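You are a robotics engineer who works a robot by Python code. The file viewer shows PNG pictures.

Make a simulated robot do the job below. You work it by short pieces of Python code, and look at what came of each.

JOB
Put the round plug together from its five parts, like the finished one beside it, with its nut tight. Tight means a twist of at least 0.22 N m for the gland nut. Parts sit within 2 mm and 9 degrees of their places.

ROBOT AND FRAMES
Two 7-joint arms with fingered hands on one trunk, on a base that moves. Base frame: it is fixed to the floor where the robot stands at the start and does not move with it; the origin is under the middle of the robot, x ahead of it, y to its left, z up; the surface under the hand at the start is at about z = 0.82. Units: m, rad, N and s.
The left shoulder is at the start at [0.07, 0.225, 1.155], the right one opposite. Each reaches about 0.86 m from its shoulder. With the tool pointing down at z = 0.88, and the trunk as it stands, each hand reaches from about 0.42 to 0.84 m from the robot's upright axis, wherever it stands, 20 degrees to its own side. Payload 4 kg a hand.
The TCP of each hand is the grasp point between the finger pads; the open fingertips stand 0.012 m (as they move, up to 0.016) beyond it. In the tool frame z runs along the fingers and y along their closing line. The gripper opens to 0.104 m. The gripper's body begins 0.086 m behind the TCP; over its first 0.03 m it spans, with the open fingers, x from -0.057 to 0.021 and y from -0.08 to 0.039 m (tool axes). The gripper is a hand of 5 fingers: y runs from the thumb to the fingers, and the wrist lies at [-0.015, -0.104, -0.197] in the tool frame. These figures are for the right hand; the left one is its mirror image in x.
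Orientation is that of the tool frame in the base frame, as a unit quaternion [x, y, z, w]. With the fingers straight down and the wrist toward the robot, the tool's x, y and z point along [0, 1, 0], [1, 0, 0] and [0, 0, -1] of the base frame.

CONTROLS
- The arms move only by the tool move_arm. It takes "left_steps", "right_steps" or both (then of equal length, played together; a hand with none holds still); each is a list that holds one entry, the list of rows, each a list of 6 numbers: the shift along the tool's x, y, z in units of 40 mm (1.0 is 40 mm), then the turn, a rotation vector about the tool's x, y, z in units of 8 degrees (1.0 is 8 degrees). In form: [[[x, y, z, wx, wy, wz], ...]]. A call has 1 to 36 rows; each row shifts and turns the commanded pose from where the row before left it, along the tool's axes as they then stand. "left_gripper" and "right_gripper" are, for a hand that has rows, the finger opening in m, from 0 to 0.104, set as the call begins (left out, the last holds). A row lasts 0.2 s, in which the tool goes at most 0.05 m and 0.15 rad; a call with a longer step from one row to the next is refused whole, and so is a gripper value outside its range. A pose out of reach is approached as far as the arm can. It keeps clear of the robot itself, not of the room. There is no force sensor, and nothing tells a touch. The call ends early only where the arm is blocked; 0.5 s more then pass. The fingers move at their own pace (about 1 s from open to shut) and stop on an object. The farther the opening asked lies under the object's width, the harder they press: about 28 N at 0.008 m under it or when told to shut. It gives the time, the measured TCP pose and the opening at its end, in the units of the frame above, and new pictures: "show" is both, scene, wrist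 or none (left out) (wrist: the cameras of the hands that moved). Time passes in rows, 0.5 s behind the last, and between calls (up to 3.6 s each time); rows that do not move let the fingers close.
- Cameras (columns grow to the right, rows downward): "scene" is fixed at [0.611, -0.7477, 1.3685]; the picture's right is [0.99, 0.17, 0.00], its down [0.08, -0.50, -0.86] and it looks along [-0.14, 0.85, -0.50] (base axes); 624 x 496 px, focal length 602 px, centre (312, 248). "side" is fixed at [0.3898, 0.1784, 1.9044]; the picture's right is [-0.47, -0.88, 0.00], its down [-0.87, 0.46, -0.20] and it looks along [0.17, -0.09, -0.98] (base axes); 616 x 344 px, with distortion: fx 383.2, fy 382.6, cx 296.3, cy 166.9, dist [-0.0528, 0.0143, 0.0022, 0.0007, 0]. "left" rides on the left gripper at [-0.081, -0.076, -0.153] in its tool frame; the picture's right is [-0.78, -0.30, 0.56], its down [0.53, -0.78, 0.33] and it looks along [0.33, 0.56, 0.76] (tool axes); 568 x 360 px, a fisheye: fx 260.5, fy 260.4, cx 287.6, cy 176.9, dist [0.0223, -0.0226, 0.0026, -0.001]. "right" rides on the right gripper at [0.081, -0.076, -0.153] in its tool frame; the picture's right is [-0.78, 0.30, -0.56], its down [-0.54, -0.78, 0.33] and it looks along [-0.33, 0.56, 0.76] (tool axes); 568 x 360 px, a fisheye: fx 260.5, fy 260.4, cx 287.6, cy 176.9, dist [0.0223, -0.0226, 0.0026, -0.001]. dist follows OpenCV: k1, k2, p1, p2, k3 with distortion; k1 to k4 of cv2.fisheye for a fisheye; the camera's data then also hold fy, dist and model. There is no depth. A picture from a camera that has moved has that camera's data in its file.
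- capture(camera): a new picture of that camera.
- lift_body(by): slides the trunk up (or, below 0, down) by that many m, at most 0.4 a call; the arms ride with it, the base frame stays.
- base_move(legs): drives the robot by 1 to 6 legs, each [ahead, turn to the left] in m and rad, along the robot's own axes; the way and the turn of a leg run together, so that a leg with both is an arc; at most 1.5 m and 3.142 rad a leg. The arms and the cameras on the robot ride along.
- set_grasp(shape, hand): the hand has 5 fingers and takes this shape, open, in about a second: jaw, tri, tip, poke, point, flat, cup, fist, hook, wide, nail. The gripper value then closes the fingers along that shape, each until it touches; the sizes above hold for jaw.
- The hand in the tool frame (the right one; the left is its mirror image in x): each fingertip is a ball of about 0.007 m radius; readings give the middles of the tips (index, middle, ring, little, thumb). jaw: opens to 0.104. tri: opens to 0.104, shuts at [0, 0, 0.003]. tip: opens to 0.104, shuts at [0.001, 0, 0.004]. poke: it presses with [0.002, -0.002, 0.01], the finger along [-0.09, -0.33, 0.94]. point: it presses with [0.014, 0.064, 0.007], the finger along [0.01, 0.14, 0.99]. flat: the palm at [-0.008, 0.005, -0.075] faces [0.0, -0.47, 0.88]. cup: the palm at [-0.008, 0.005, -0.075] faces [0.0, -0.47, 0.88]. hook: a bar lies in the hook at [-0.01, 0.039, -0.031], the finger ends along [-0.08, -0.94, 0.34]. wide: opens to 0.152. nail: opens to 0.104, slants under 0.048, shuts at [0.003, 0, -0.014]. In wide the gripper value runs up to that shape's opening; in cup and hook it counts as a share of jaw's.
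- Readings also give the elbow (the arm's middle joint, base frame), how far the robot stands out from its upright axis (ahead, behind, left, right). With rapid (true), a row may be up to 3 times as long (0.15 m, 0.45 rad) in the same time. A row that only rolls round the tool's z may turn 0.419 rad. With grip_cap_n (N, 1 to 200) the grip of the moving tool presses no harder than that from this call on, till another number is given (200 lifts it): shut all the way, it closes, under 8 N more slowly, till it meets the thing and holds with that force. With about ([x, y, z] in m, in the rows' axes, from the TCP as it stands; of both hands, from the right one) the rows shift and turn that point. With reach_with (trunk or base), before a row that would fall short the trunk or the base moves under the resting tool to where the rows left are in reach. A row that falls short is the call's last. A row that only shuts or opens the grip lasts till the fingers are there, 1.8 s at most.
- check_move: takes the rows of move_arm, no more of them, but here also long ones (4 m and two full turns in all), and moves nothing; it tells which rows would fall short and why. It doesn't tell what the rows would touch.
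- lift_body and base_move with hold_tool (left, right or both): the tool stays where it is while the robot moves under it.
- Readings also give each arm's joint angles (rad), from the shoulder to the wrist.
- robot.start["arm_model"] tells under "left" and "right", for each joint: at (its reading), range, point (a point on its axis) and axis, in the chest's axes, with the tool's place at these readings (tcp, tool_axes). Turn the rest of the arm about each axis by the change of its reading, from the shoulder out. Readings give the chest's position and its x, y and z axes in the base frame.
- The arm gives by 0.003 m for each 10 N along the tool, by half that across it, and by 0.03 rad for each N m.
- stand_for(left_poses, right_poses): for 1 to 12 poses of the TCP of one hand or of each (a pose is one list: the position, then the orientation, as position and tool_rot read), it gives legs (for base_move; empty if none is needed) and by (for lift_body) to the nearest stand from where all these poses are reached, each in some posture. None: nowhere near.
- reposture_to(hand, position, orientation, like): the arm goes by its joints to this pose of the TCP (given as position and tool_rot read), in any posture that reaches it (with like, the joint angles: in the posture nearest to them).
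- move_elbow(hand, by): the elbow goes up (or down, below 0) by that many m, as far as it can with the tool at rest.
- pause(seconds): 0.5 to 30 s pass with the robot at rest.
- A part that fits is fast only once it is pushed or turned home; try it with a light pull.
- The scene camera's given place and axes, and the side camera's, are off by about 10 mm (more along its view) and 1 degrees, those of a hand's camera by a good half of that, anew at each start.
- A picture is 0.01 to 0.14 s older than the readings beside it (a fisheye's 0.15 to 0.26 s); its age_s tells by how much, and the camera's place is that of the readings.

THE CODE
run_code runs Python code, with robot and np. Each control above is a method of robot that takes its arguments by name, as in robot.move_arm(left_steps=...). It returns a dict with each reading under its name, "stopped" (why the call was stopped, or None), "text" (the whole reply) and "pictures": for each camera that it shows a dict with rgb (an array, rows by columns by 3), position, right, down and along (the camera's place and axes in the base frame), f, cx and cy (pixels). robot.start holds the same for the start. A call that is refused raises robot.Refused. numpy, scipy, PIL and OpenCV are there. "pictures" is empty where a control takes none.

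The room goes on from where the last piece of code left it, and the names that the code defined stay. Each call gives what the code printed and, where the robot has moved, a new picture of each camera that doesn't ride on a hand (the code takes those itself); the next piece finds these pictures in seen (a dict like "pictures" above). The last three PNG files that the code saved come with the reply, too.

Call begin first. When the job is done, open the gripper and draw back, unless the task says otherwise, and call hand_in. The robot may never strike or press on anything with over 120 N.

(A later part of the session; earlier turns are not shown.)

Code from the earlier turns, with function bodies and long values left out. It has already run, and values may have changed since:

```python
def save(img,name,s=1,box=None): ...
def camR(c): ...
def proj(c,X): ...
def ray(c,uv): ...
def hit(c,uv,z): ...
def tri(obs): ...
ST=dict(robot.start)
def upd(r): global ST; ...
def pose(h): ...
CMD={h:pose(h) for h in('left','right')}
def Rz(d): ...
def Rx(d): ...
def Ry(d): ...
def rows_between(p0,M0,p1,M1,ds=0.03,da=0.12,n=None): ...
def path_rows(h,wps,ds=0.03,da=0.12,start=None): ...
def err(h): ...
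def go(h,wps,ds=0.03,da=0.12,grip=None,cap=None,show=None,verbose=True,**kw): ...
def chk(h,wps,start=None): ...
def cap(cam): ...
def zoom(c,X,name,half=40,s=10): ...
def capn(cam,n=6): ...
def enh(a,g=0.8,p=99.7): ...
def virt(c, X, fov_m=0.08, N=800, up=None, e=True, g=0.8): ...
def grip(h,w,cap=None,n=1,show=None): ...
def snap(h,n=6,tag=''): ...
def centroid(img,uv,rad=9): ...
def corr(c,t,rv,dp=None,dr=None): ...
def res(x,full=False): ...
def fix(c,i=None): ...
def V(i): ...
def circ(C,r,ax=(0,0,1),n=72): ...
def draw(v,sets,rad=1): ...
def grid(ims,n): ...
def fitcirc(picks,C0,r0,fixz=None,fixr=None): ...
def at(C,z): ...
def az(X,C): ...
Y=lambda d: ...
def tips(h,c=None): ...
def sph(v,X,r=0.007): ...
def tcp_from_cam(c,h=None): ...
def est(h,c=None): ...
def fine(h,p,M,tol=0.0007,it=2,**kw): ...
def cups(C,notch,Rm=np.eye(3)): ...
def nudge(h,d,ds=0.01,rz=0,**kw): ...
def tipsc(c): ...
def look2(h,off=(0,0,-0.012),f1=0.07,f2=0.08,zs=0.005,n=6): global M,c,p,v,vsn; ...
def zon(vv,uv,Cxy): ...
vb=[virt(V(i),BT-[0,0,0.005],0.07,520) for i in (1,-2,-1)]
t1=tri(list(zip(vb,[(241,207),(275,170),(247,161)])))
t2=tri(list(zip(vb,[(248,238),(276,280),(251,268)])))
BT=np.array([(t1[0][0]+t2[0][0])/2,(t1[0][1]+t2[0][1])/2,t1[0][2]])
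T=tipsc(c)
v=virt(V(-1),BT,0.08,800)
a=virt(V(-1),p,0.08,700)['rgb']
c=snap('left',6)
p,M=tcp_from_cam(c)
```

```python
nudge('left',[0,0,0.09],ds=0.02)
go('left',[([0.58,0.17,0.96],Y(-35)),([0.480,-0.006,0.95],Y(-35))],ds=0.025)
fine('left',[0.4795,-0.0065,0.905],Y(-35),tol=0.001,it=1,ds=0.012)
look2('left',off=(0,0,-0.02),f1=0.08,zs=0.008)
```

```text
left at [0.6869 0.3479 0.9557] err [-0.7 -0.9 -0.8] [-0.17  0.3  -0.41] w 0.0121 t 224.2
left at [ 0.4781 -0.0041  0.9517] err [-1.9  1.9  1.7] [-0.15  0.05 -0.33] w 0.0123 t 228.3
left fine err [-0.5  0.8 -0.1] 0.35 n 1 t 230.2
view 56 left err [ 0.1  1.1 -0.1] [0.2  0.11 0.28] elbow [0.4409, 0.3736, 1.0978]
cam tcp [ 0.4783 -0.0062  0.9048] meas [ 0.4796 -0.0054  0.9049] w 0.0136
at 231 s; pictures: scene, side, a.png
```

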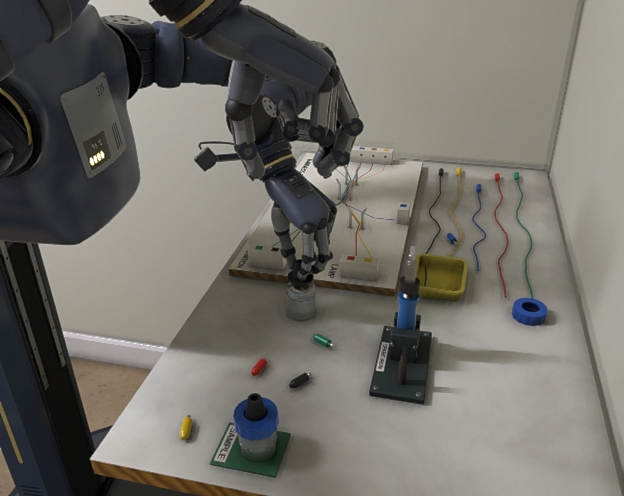

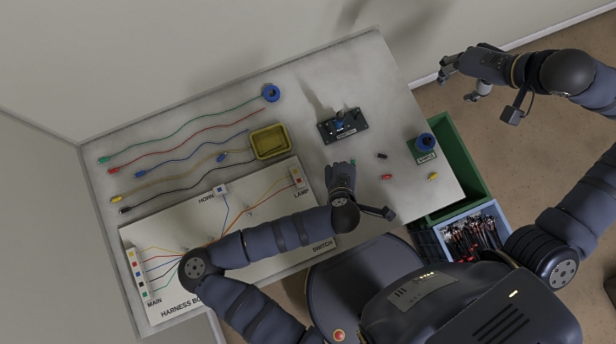

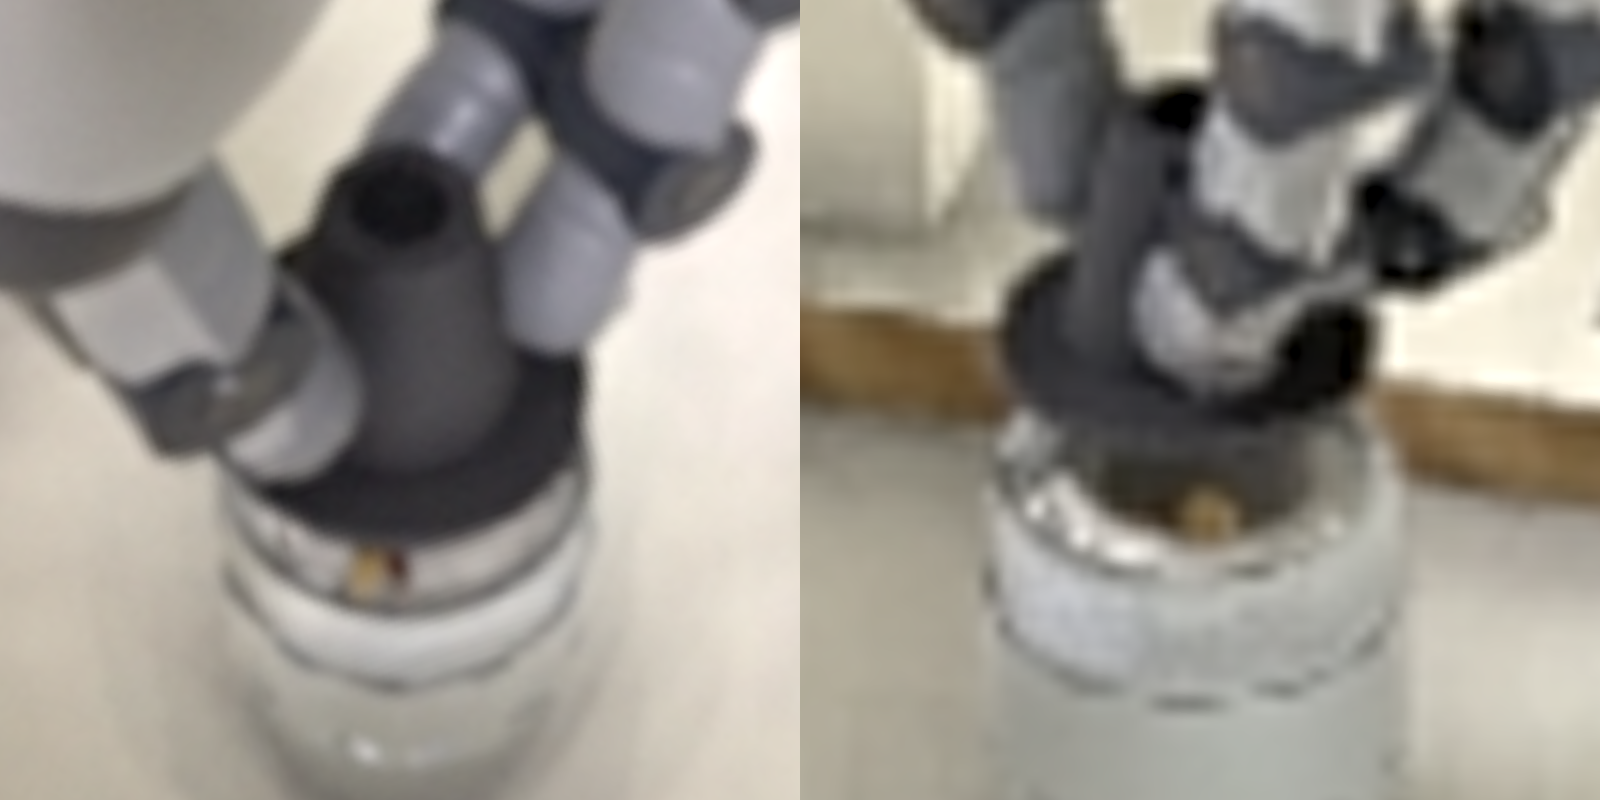

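```python
nudge('left',[0.0012,-0.0005,-0.009],ds=0.003)
look2('left',off=(0,0,-0.02),f1=0.08,zs=0.008)
```

```text
left at [ 0.4825 -0.0059  0.8963] err [1.8 1.1 0.3] [0.2  0.11 0.28] w 0.0136 t 231.7
view 57 left err [1.5 1.1 0.3] [0.2  0.11 0.28] elbow [0.4402, 0.3756, 1.0948]
cam tcp [ 0.4811 -0.0065  0.8948] meas [ 0.4822 -0.0059  0.8963] w 0.0136
at 232 s; pictures: scene, side, a.png
```

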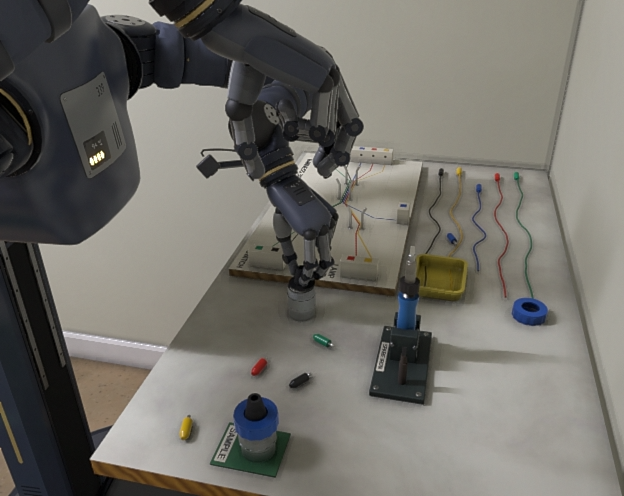

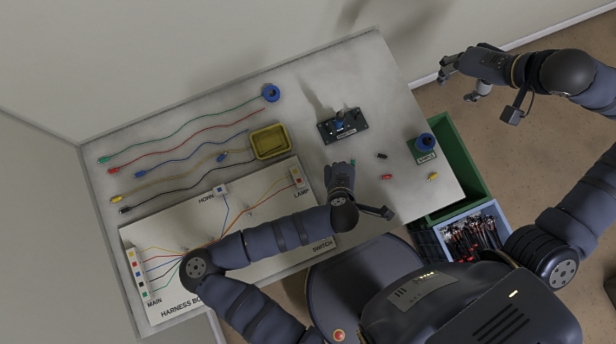

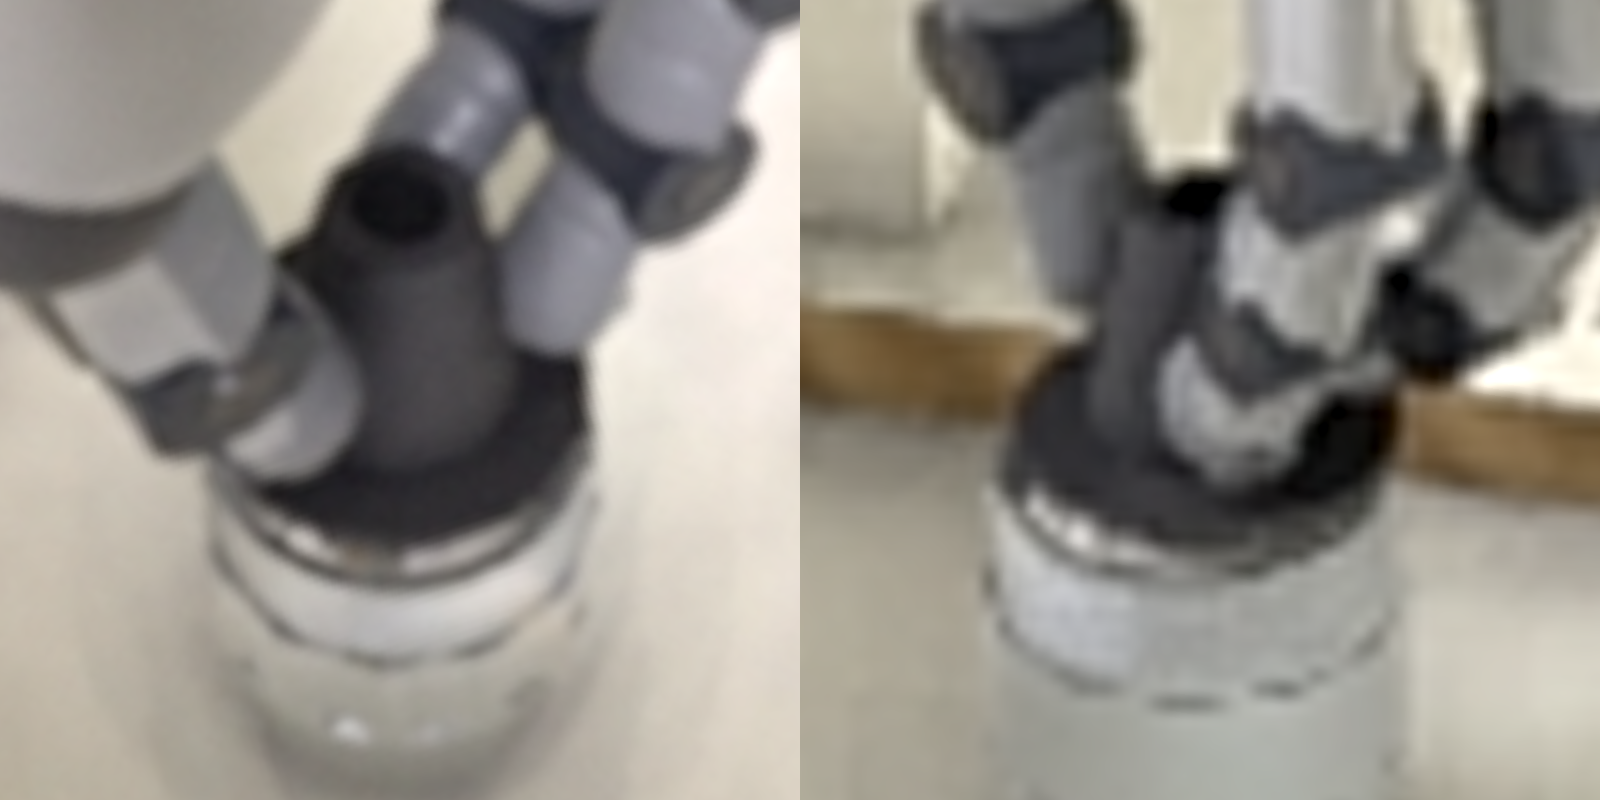

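```python
nudge('left',[-0.0006,-0.0007,-0.005],ds=0.002)
look2('left',off=(0,0,-0.02),f1=0.08,zs=0.008)
```

```text
left at [ 0.4807 -0.007   0.8914] err [0.6 0.7 0.4] [0.2  0.11 0.28] w 0.0136 t 233.1
view 58 left err [0.4 0.7 0.4] [0.2  0.11 0.28] elbow [0.4378, 0.3719, 1.0898]
cam tcp [ 0.4788 -0.0077  0.8911] meas [ 0.4805 -0.007   0.8914] w 0.0137
at 234 s; pictures: scene, side, a.png
```

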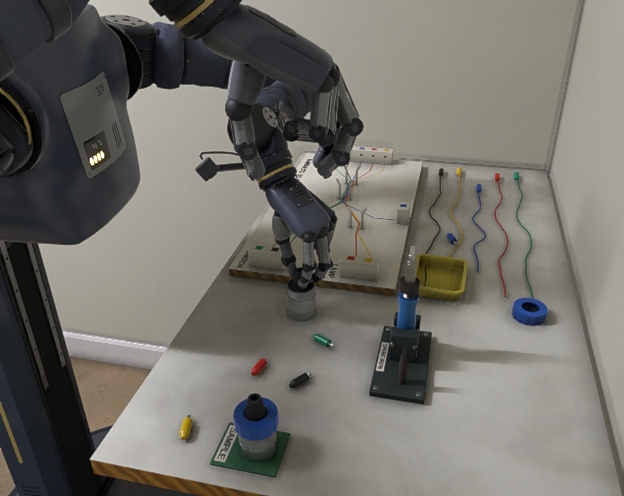

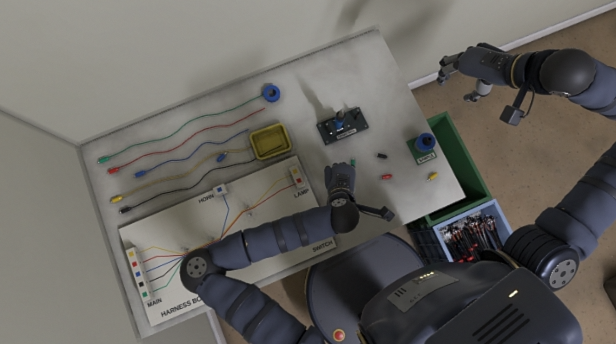

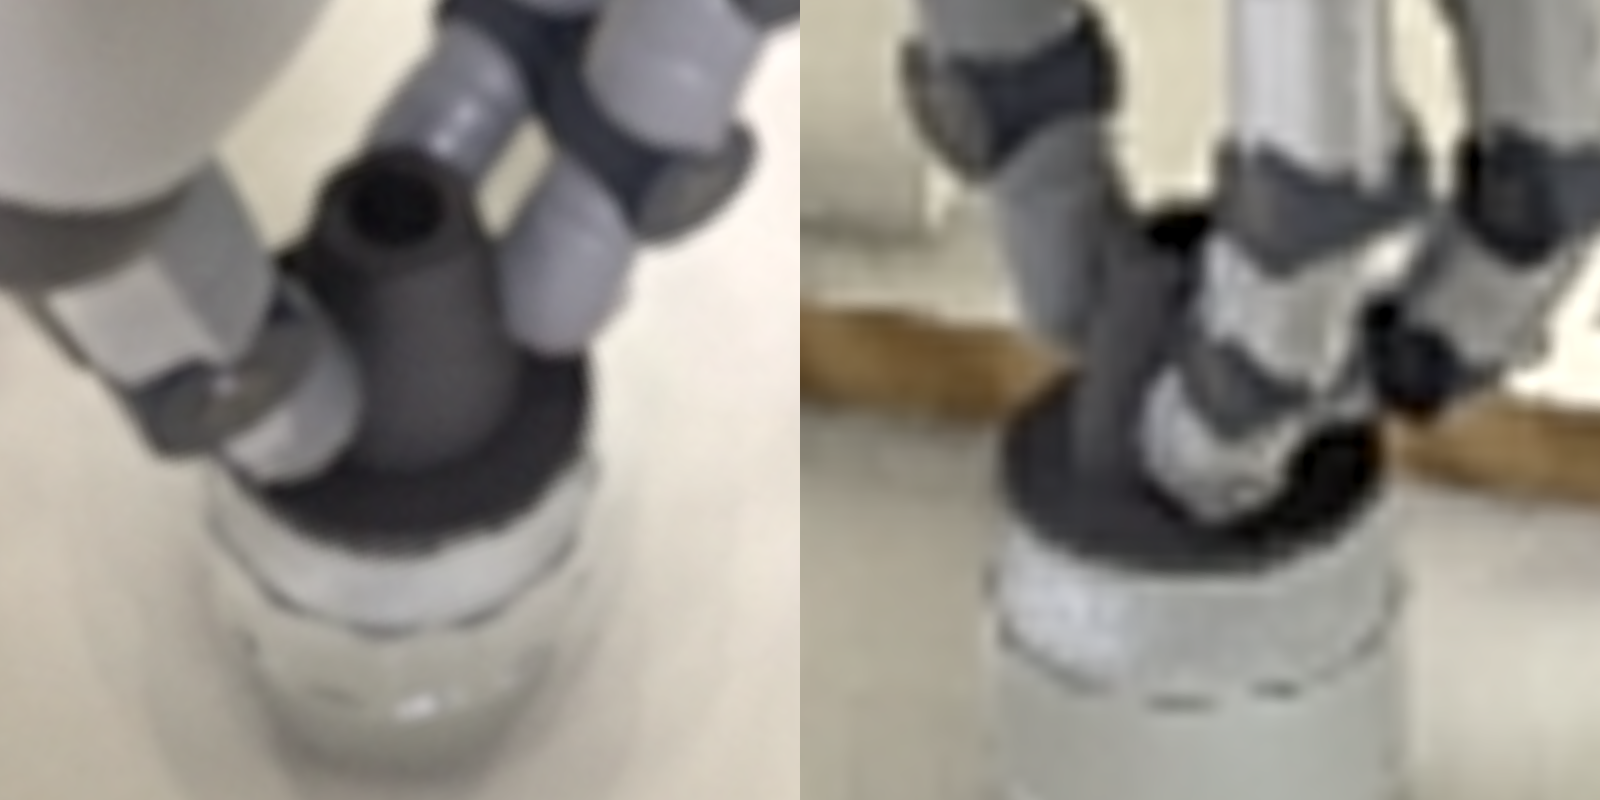

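```python
nudge('left',[0.0002,0,-0.0006],ds=0.002)
grip('left',0.036,n=2)
nudge('left',[0,0,0.03],ds=0.01)
look2('left',off=(0,0,-0.04),f1=0.08,zs=0.008)
```

```text
left at [ 0.4805 -0.007   0.8914] err [0.2 0.7 1. ] [0.2  0.11 0.28] w 0.0137 t 233.9
left w 0.0342 tips [[-0.0096, 0.0246, 0.0042], [0.0076, 0.0254, 0.0038], [0.0249, -0.0064, -0.0552], [0.0366, -0.0066, -0.0624], [-0.0002, -0.0266, 0.0029]]
left at [ 0.4814 -0.0066  0.9169] err [ 1.1  1.1 -3.5] [0.3  0.16 0.28] w 0.0344 t 236.7
view 59 left err [ 1.3  1.1 -3.6] [0.2  0.11 0.28] elbow [0.4401, 0.3733, 1.1095]
cam tcp [ 0.4817 -0.0059  0.9185] meas [ 0.4816 -0.0066  0.9168] w 0.0344
at 237 s; pictures: scene, side, a.png
```

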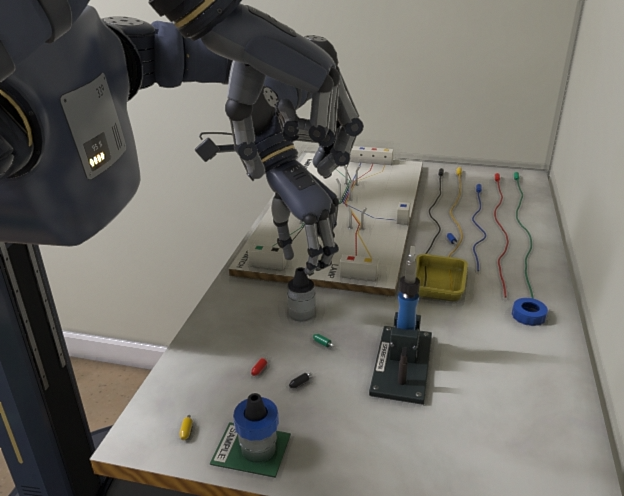

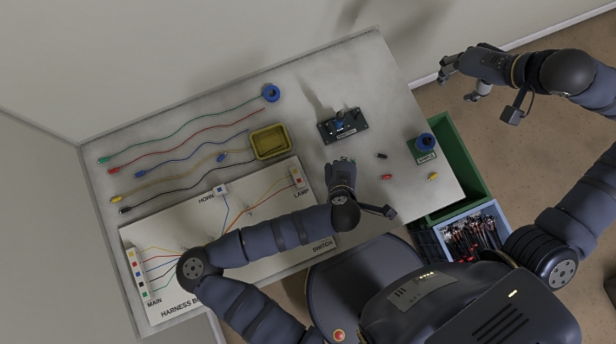

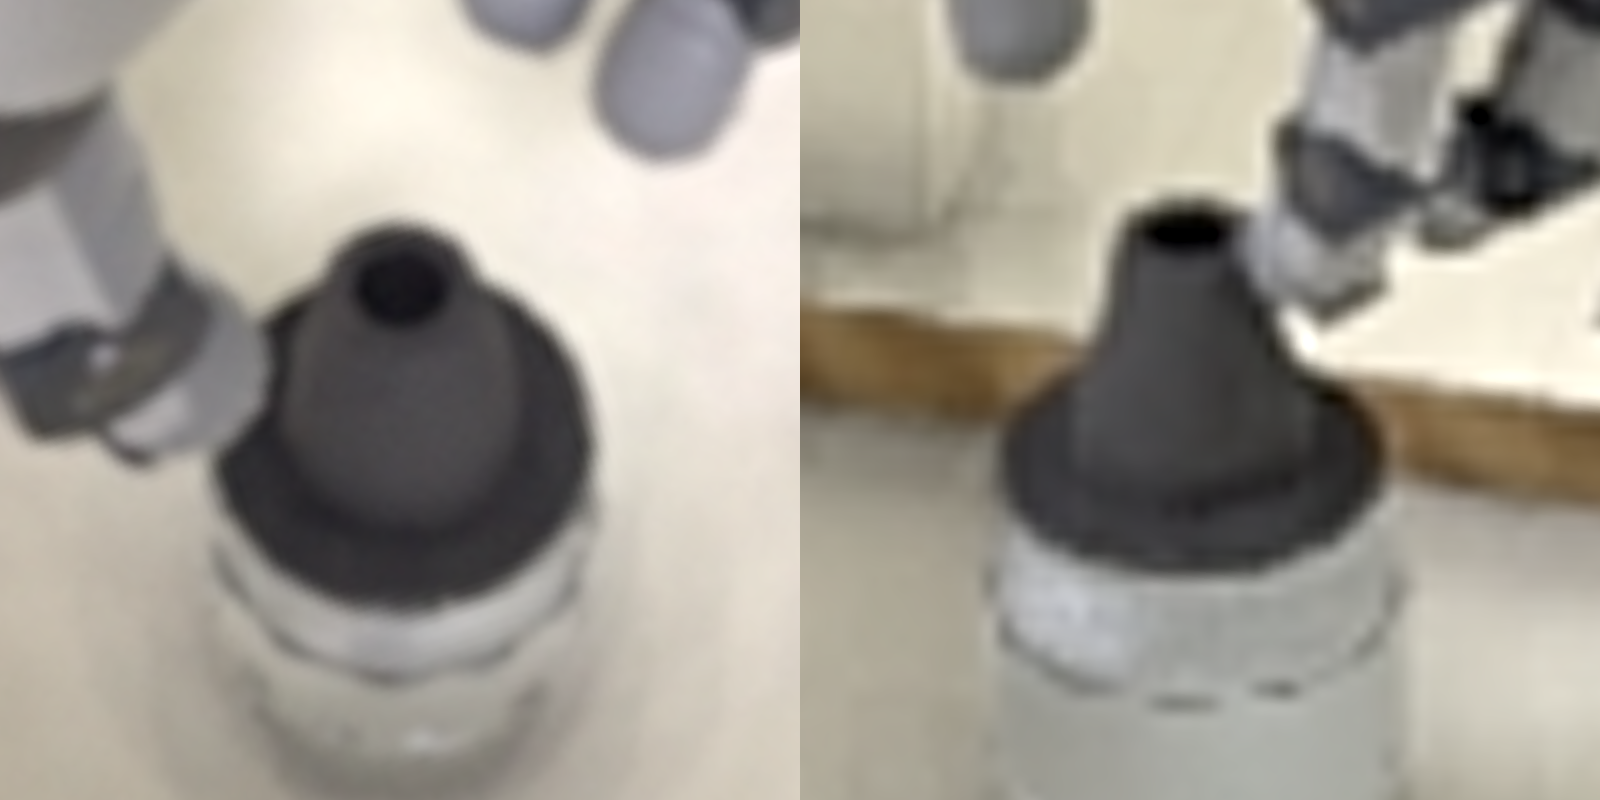

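```python
nudge('left',[0,0,0.05],ds=0.02)
CMD['left']=est('left')
go('left',[([0.56,0.14,1.0],Y(-20)),([0.70,0.12,0.97],Y(-10)),([0.76,0.10,0.91],Y(0))]); snap('left',6)
go('left',[([0.77,0.04,0.90],Y(-25))]); snap('left',6)
save(grid([V(-2)['rgb'],V(-1)['rgb']],1),'b.png',2)
vn=[virt(V(i),[0.82,0.035,0.833],0.08,520) for i in (8,-2,-1)]
save(grid([v['rgb'] for v in vn],3),'a.png')
```

```text
left at [ 0.4812 -0.0065  0.9701] err [ 0.9  1.2 -0.3] [0.2  0.11 0.28] w 0.0344 t 238.1
left at [0.7587 0.0982 0.9075] err [-1.3 -1.8 -2.5] [ 0.    0.16 -0.32] w 0.0344 t 241.3
view 60 left err [-1.3 -1.9 -2.1] [ 0.    0.   -0.49] elbow [0.4534, 0.3511, 1.1139]
left at [0.7697 0.038  0.901 ] err [-0.3 -2.   1. ] [-0.06  0.1  -0.42] w 0.0344 t 243.0
view 61 left err [-0.5 -2.   0.9] [-0.12  0.19 -0.32] elbow [0.4655, 0.3188, 1.1082]
at 243 s; pictures: scene, side, b.png, a.png
```

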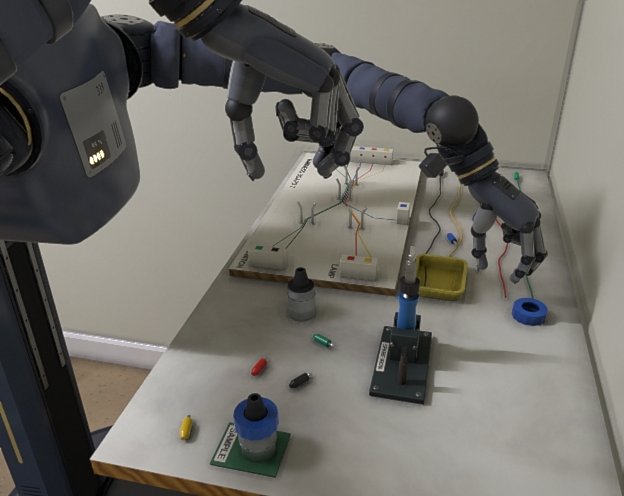

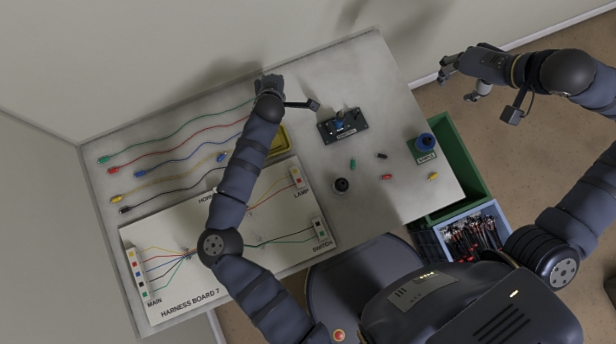

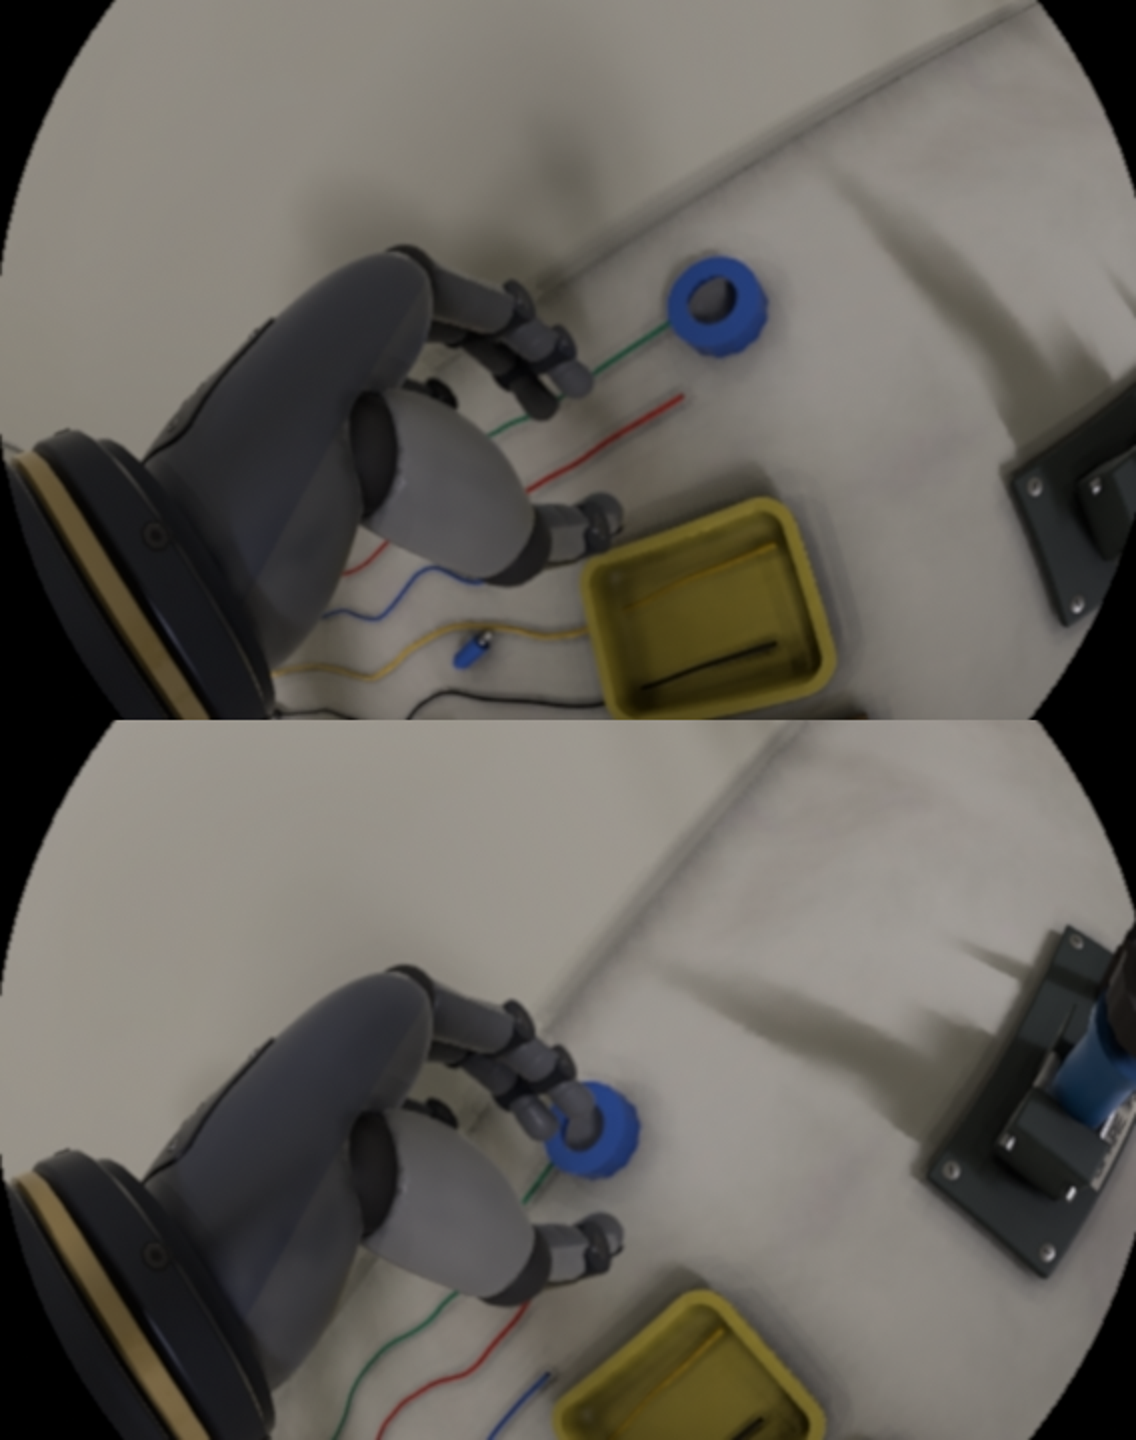

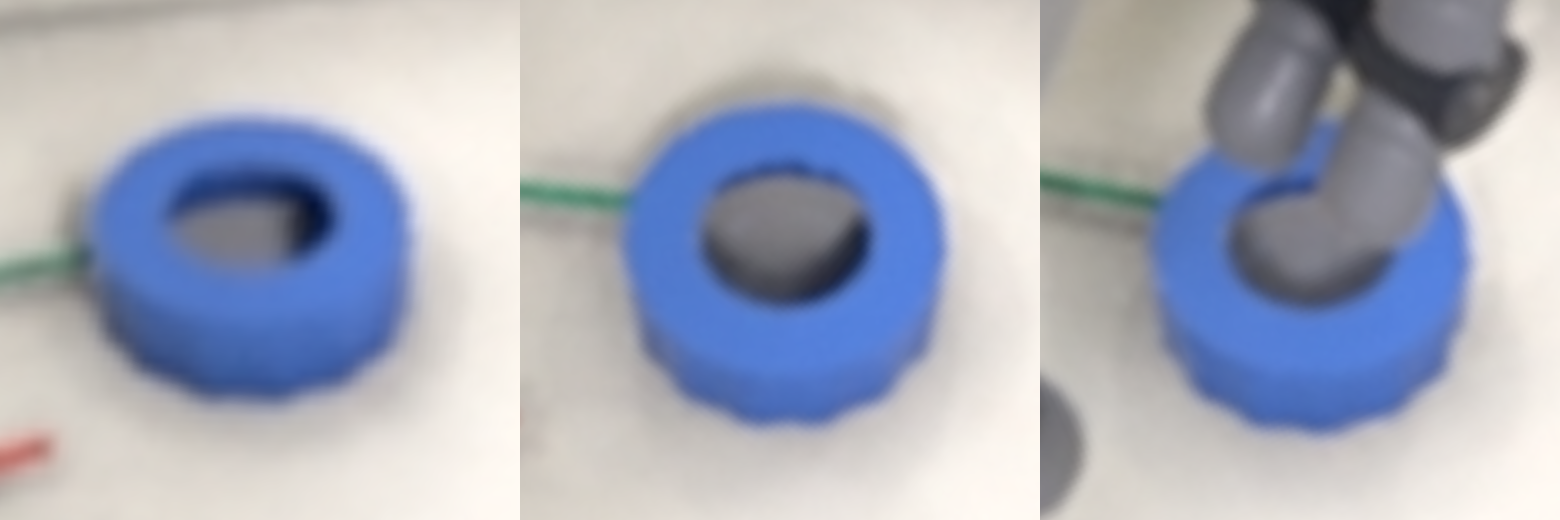

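```python
s=fitcirc([(vn[0],[(164,218),(337,216),(250,163),(250,275)]),(vn[1],[(180,236),(352,236),(266,160),(266,309)]),(vn[2],[(186,245),(270,310),(345,270)])],[0.82,0.035,0.842],0.013)
NT=s[:3].copy()
print(fitcirc([(vn[1],[(103,236),(427,236),(266,102)])],NT,0.024,fixz=NT[2]))
for uv in [(600,268),(800,143),(950,60),(600,250),(800,125)]: print(hit(V(-2),np.array(uv)/2,0.823))
for uv in [(600,990),(750,790)]: print(hit(V(-1),(uv[0]/2,(uv[1]-720)/2),0.823))
for y in (0,10,20,-20):
    print(y); chk('left',[([NT[0],NT[1],0.88],Y(y)),([NT[0],NT[1],0.837],Y(y))])
print(ST['chest position'])
```

```text
fit [0.8216 0.0344 0.8392 0.0135] rms mm 0.94
fit [0.8211 0.0343 0.8392 0.0245] rms mm 0.0
[0.8211 0.0343 0.8392 0.0245]
[0.8958 0.0826 0.823 ]
[ 0.8841 -0.0606  0.823 ]
[ 0.8718 -0.1784  0.823 ]
[0.9082 0.0773 0.823 ]
[ 0.8956 -0.0694  0.823 ]
[ 0.8773 -0.0323  0.823 ]
[ 0.8737 -0.1997  0.823 ]
0
every row is in reach
left fingertips at the last pose, as now bent (base frame): [[0.847, 0.024, 0.833], [0.847, 0.041, 0.833], [0.815, 0.058, 0.892], [0.814, 0.07, 0.899], [0.796, 0.033, 0.834]]
10
every row is in reach
left fingertips at the last pose, as now bent (base frame): [[0.848, 0.028, 0.833], [0.845, 0.045, 0.833], [0.811, 0.056, 0.892], [0.808, 0.068, 0.899], [0.796, 0.029, 0.834]]
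20
every row is in reach
left fingertips at the last pose, as now bent (base frame): [[0.848, 0.033, 0.833], [0.843, 0.049, 0.833], [0.807, 0.054, 0.892], [0.802, 0.065, 0.899], [0.797, 0.024, 0.834]]
-20
every row is in reach
left fingertips at the last pose, as now bent (base frame): [[0.842, 0.016, 0.833], [0.848, 0.032, 0.833], [0.824, 0.059, 0.892], [0.827, 0.07, 0.899], [0.797, 0.042, 0.834]]
[0.0795, -0.0008, 1.1551]
at 243 s; pictures: scene, side
```

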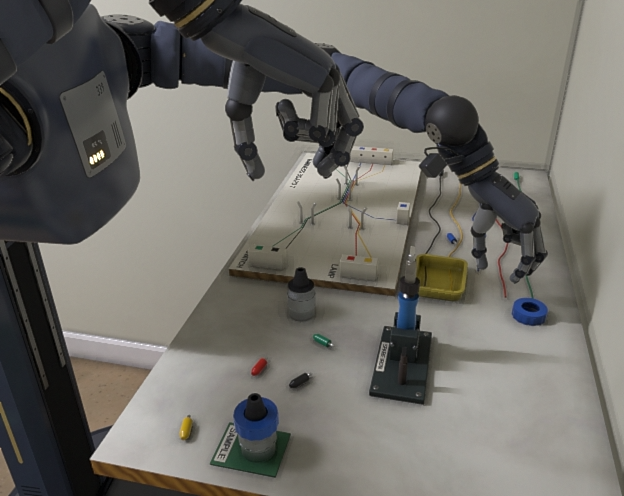

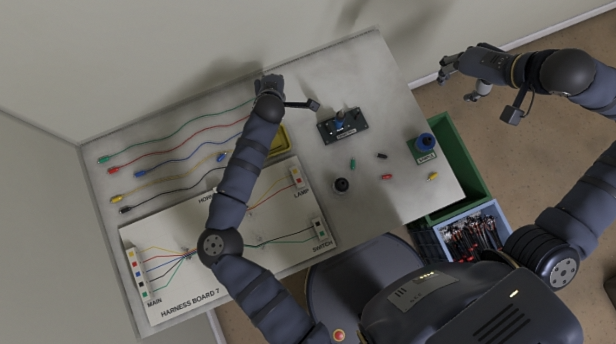

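```python
NT=np.array([0.8213,0.0343,0.8392])
grip('left',0.064)
go('left',[([0.79,0.035,0.89],Y(10))])
fine('left',[NT[0]-0.003,NT[1],0.862],Y(10),tol=0.001,it=1,ds=0.01)
c=snap('left',6); T=tipsc(c); print(tcp_from_cam(c)[0],ST['left_joint angles'],ST['stands out'])
v=virt(V(-1),NT+[0,0,0.005],0.11,800)
s=capn('scene',6); 
save(np.hstack([draw(v,[circ(NT,0.0132),circ(NT,0.0245),sph(v,T[0]),sph(v,T[1]),sph(v,T[4])],1.5),virt(s,[0.83,0.035,0.87],0.22,800)['rgb']]),'a.png')
```

```text
left w 0.064 tips [[-0.0096, 0.039, 0.0041], [0.0074, 0.0386, 0.0036], [0.0249, -0.0064, -0.0552], [0.037, -0.0074, -0.0619], [-0.0001, -0.0402, 0.0025]]
left at [0.7885 0.0339 0.8893] err [-1.5 -1.1 -0.7] [ 0.    0.   -0.34] w 0.0644 t 245.9
left fine err [ 1.8  1.  -0.3] 0.4 n 1 t 247.8
view 62 left err [ 1.5  1.9 -0.4] [0.07 0.09 0.23] elbow [0.4761, 0.2276, 1.0929]
[0.8203 0.0345 0.8614] [1.377, 0.059, -1.506, 0.799, 0.834, -1.119, 1.08] [0.809, 0.27, 0.308, 0.598]
at 248 s; pictures: scene, side, a.png
```

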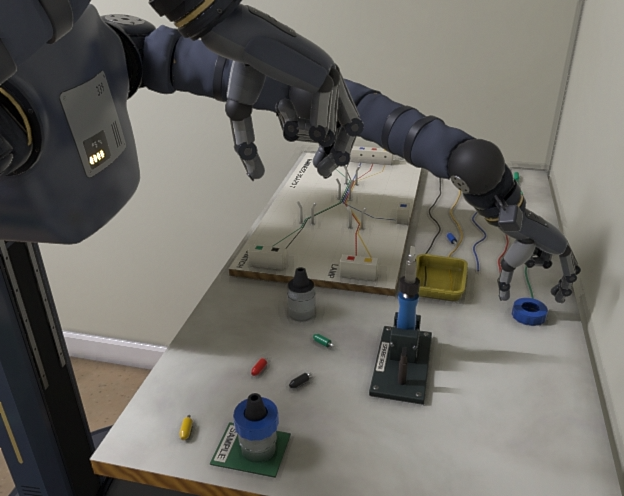

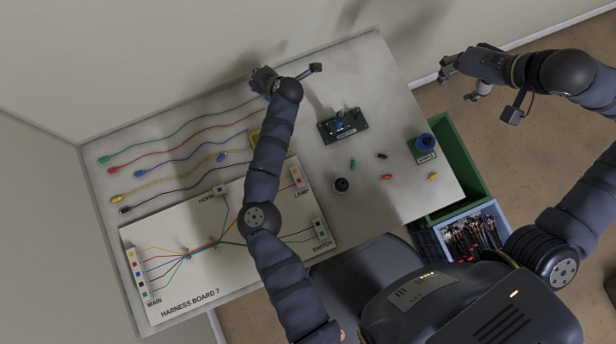

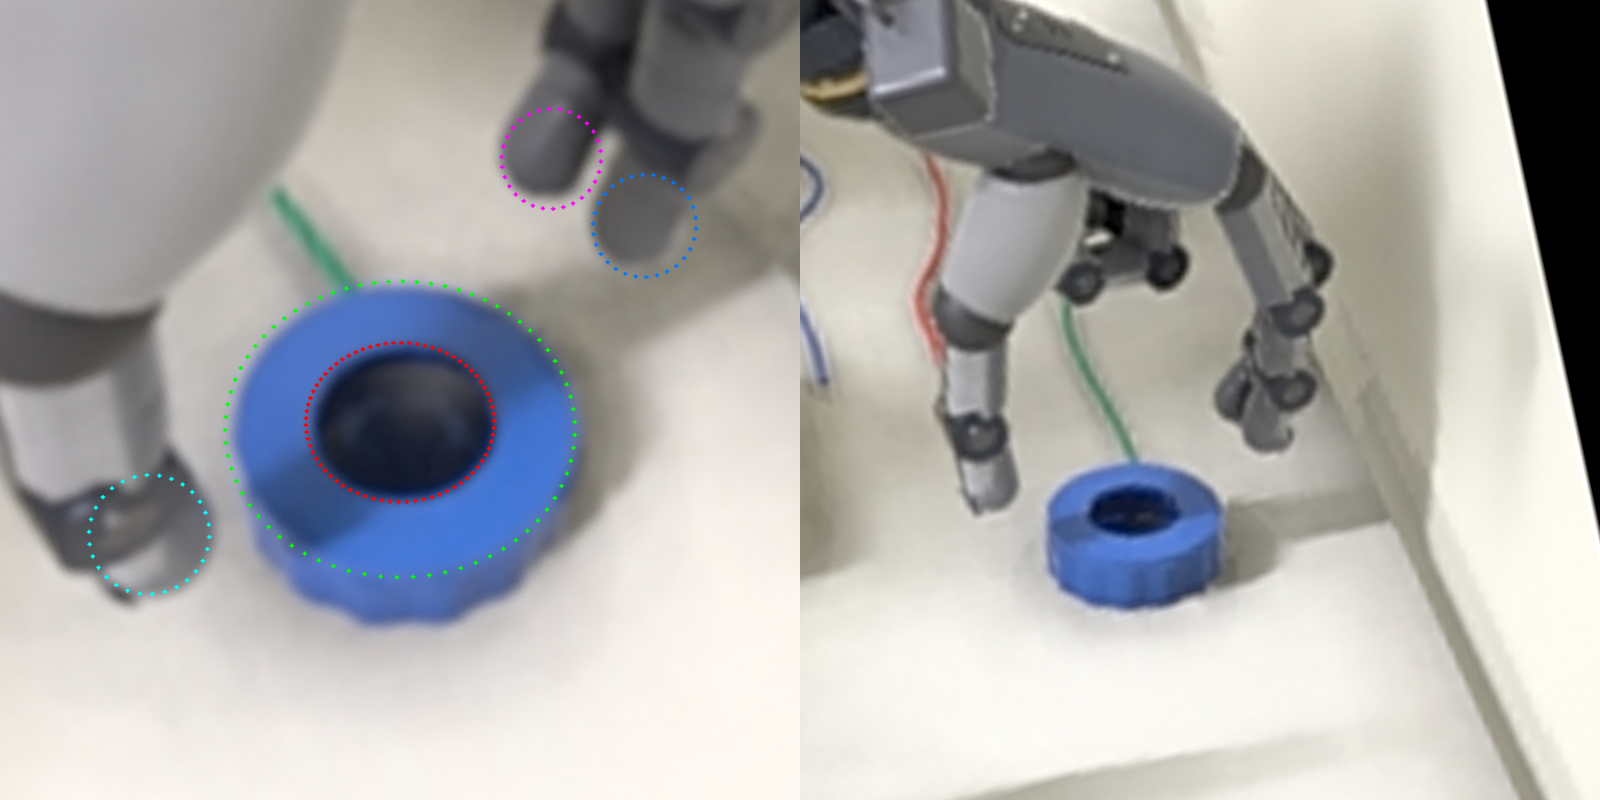

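```python
nudge('left',[0.0014,-0.0007,-0.0245],ds=0.008)
c=snap('left',4); p,M=tcp_from_cam(c); print(p); T=tipsc(c)
v=virt(V(-1),p,0.1,700); a=draw(v,[circ(at(p,0.8392),0.0128)],1.5)
save(a,'a.png')
```

```text
left at [0.8201 0.0348 0.8376] err [0.4 1.2 0.1] [0.07 0.09 0.23] w 0.0644 t 249.6
view 63 left err [0.2 1.  0. ] [0.07 0.09 0.23] elbow [0.472, 0.2197, 1.0848]
[0.8202 0.034  0.8373]
at 250 s; pictures: scene, side, a.png
```

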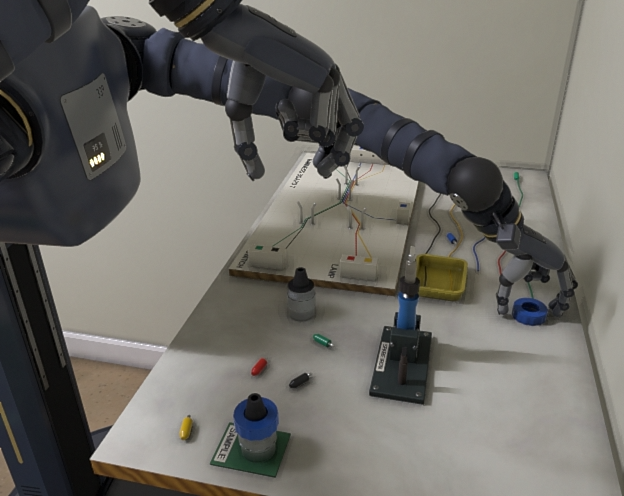

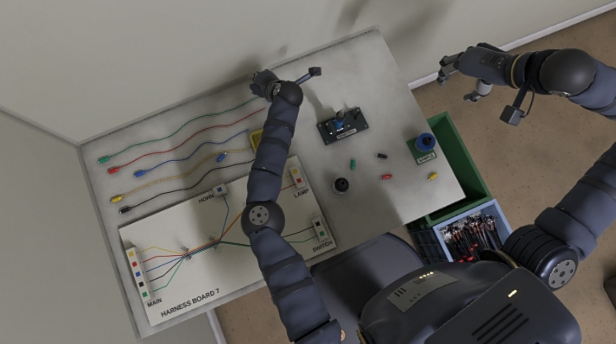

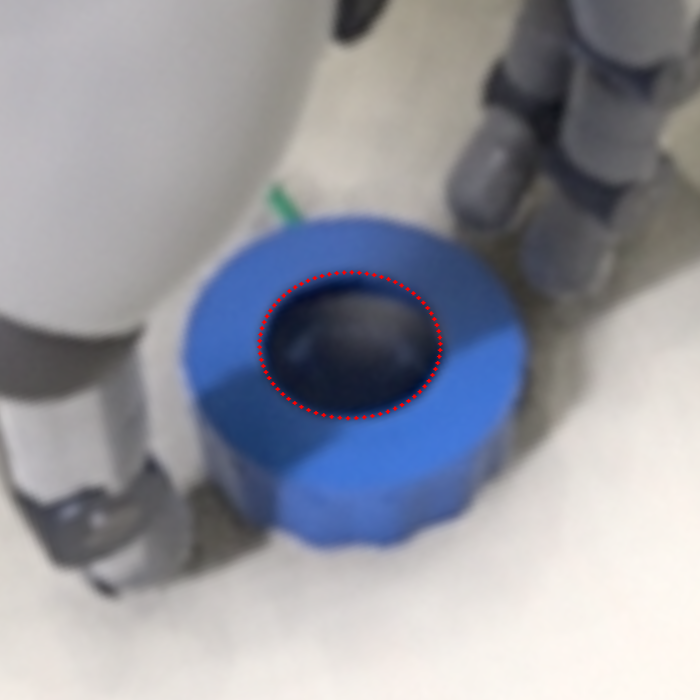

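```python
grip('left',0.0,cap=7,n=3)
grip('left',0.0,cap=12,n=1)
nudge('left',[-0.004,0,0.02],ds=0.007)
nudge('left',[-0.04,0.02,0.07],ds=0.02)
c=snap('left',4); p,M=tcp_from_cam(c); print(p,ST['left_gripper_width'])
v=virt(V(-1),p,0.1,700); save(draw(v,[circ(p+[0,0,0.0019],0.0128)],1.5),'a.png')
SH=np.array([0.4805,-0.0065,0.8742])
base=[([0.70,0.12,0.97],Y(0)),([0.55,0.10,0.97],Y(-15))]
for y0,y1 in ((-10,-100),(-20,-130),(0,-60)):
    print(y0,y1); chk('left',base+[([SH[0],SH[1],0.95],Y(y0)),([SH[0],SH[1],0.88],Y(y0)),([SH[0],SH[1],0.88],Y(y1))])
```

```text
left w 0.0429 tips [[-0.0083, 0.0265, 0.0043], [0.0091, 0.027, 0.0042], [0.0255, -0.0076, -0.0601], [0.0362, -0.0078, -0.0656], [-0.0001, -0.03, 0.0029]]
left w 0.0406 tips [[-0.0083, 0.0267, 0.0043], [0.0091, 0.027, 0.0042], [0.0249, -0.007, -0.0643], [0.0364, -0.0064, -0.0702], [-0.0001, -0.03, 0.0029]]
left at [0.8171 0.0349 0.8575] err [1.4 1.3 0. ] [0.07 0.09 0.3 ] w 0.0406 t 253.4
left at [0.7772 0.056  0.9255] err [ 1.5  2.4 -2. ] [0.07 0.09 0.3 ] w 0.0406 t 254.9
view 64 left err [ 1.7  2.4 -1.9] [0.07 0.09 0.3 ] elbow [0.4738, 0.2892, 1.128]
[0.7768 0.0549 0.927 ] 0.0406
-10 -100
every row is in reach
left fingertips at the last pose, as now bent (base frame): [[0.47, -0.032, 0.875], [0.487, -0.035, 0.875], [0.508, -0.007, 0.944], [0.52, -0.009, 0.95], [0.488, 0.023, 0.876]]
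-20 -130
every row is in reach
left fingertips at the last pose, as now bent (base frame): [[0.459, -0.022, 0.875], [0.473, -0.034, 0.875], [0.505, -0.019, 0.944], [0.515, -0.027, 0.95], [0.503, 0.016, 0.876]]
0 -60
every row is in reach
left fingertips at the last pose, as now bent (base frame): [[0.489, -0.035, 0.875], [0.504, -0.026, 0.875], [0.502, 0.01, 0.944], [0.512, 0.016, 0.95], [0.467, 0.019, 0.876]]
at 255 s; pictures: scene, side, a.png
```

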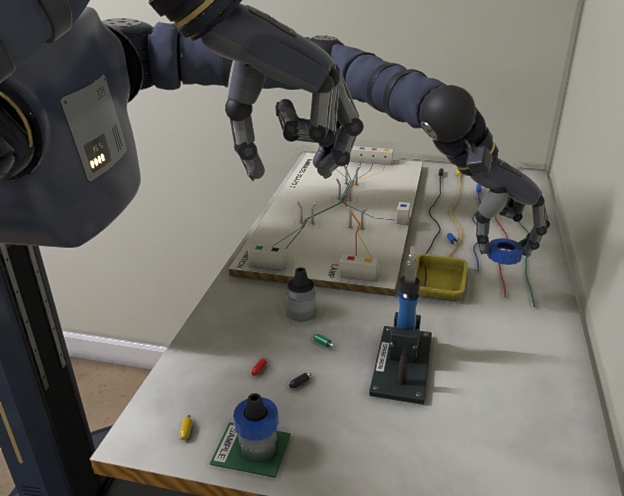

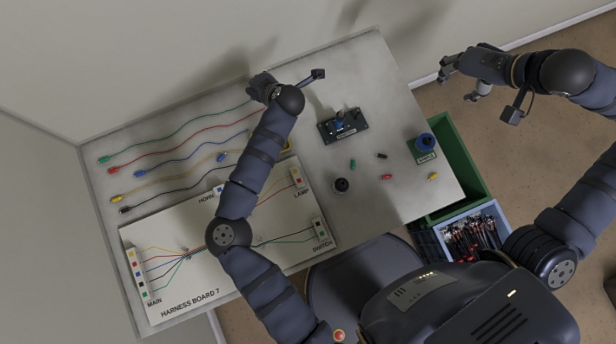

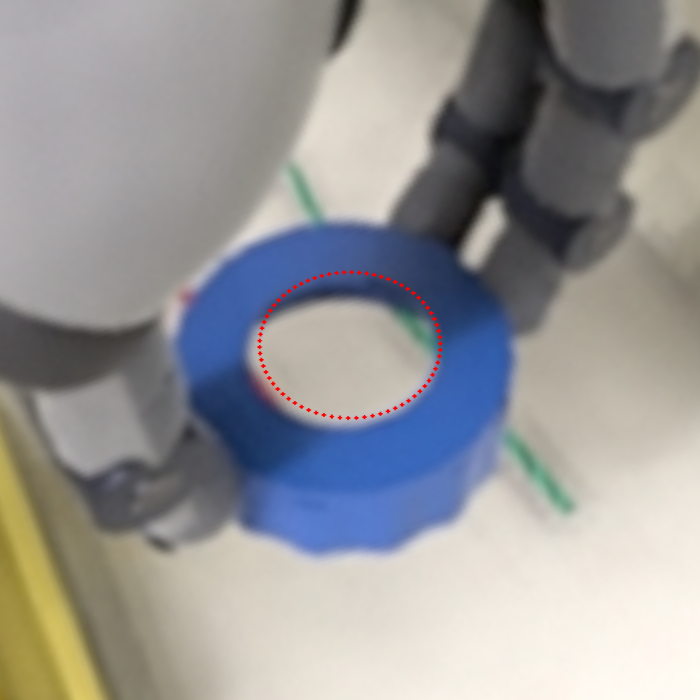

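```python
Cn=hit(v,(341,355),p[2]+0.0019); OFF=M.T@(Cn-p); print(OFF); OFF[2]=0
CMD['left']=est('left')
y0=-20
tgt=np.array([SH[0],SH[1],0.925])-Y(y0)@OFF
go('left',base+[(tgt+[0,0,0.035],Y(y0))],ds=0.025)
fine('left',tgt,Y(y0),tol=0.001,it=1,ds=0.012)
look2('left',off=(0,0,-0.025),f1=0.1,f2=0.11,zs=0.025)
```

```text
[-0.0008 -0.0025 -0.0019]
left at [ 0.4865 -0.0088  0.9614] err [ 3.4 -2.2  1.4] [ 0.29 -0.22 -0.04] w 0.0409 t 259.4
left fine err [-0.2 -0.  -1.8] 0.21 n 1 t 261.2
view 65 left err [ 0.5 -0.4 -1.9] [-0.23  0.12 -0.11] elbow [0.4539, 0.3475, 1.115]
cam tcp [ 0.4824 -0.0066  0.9236] meas [ 0.4836 -0.007   0.9231] w 0.0406
at 262 s; pictures: scene, side, a.png
```

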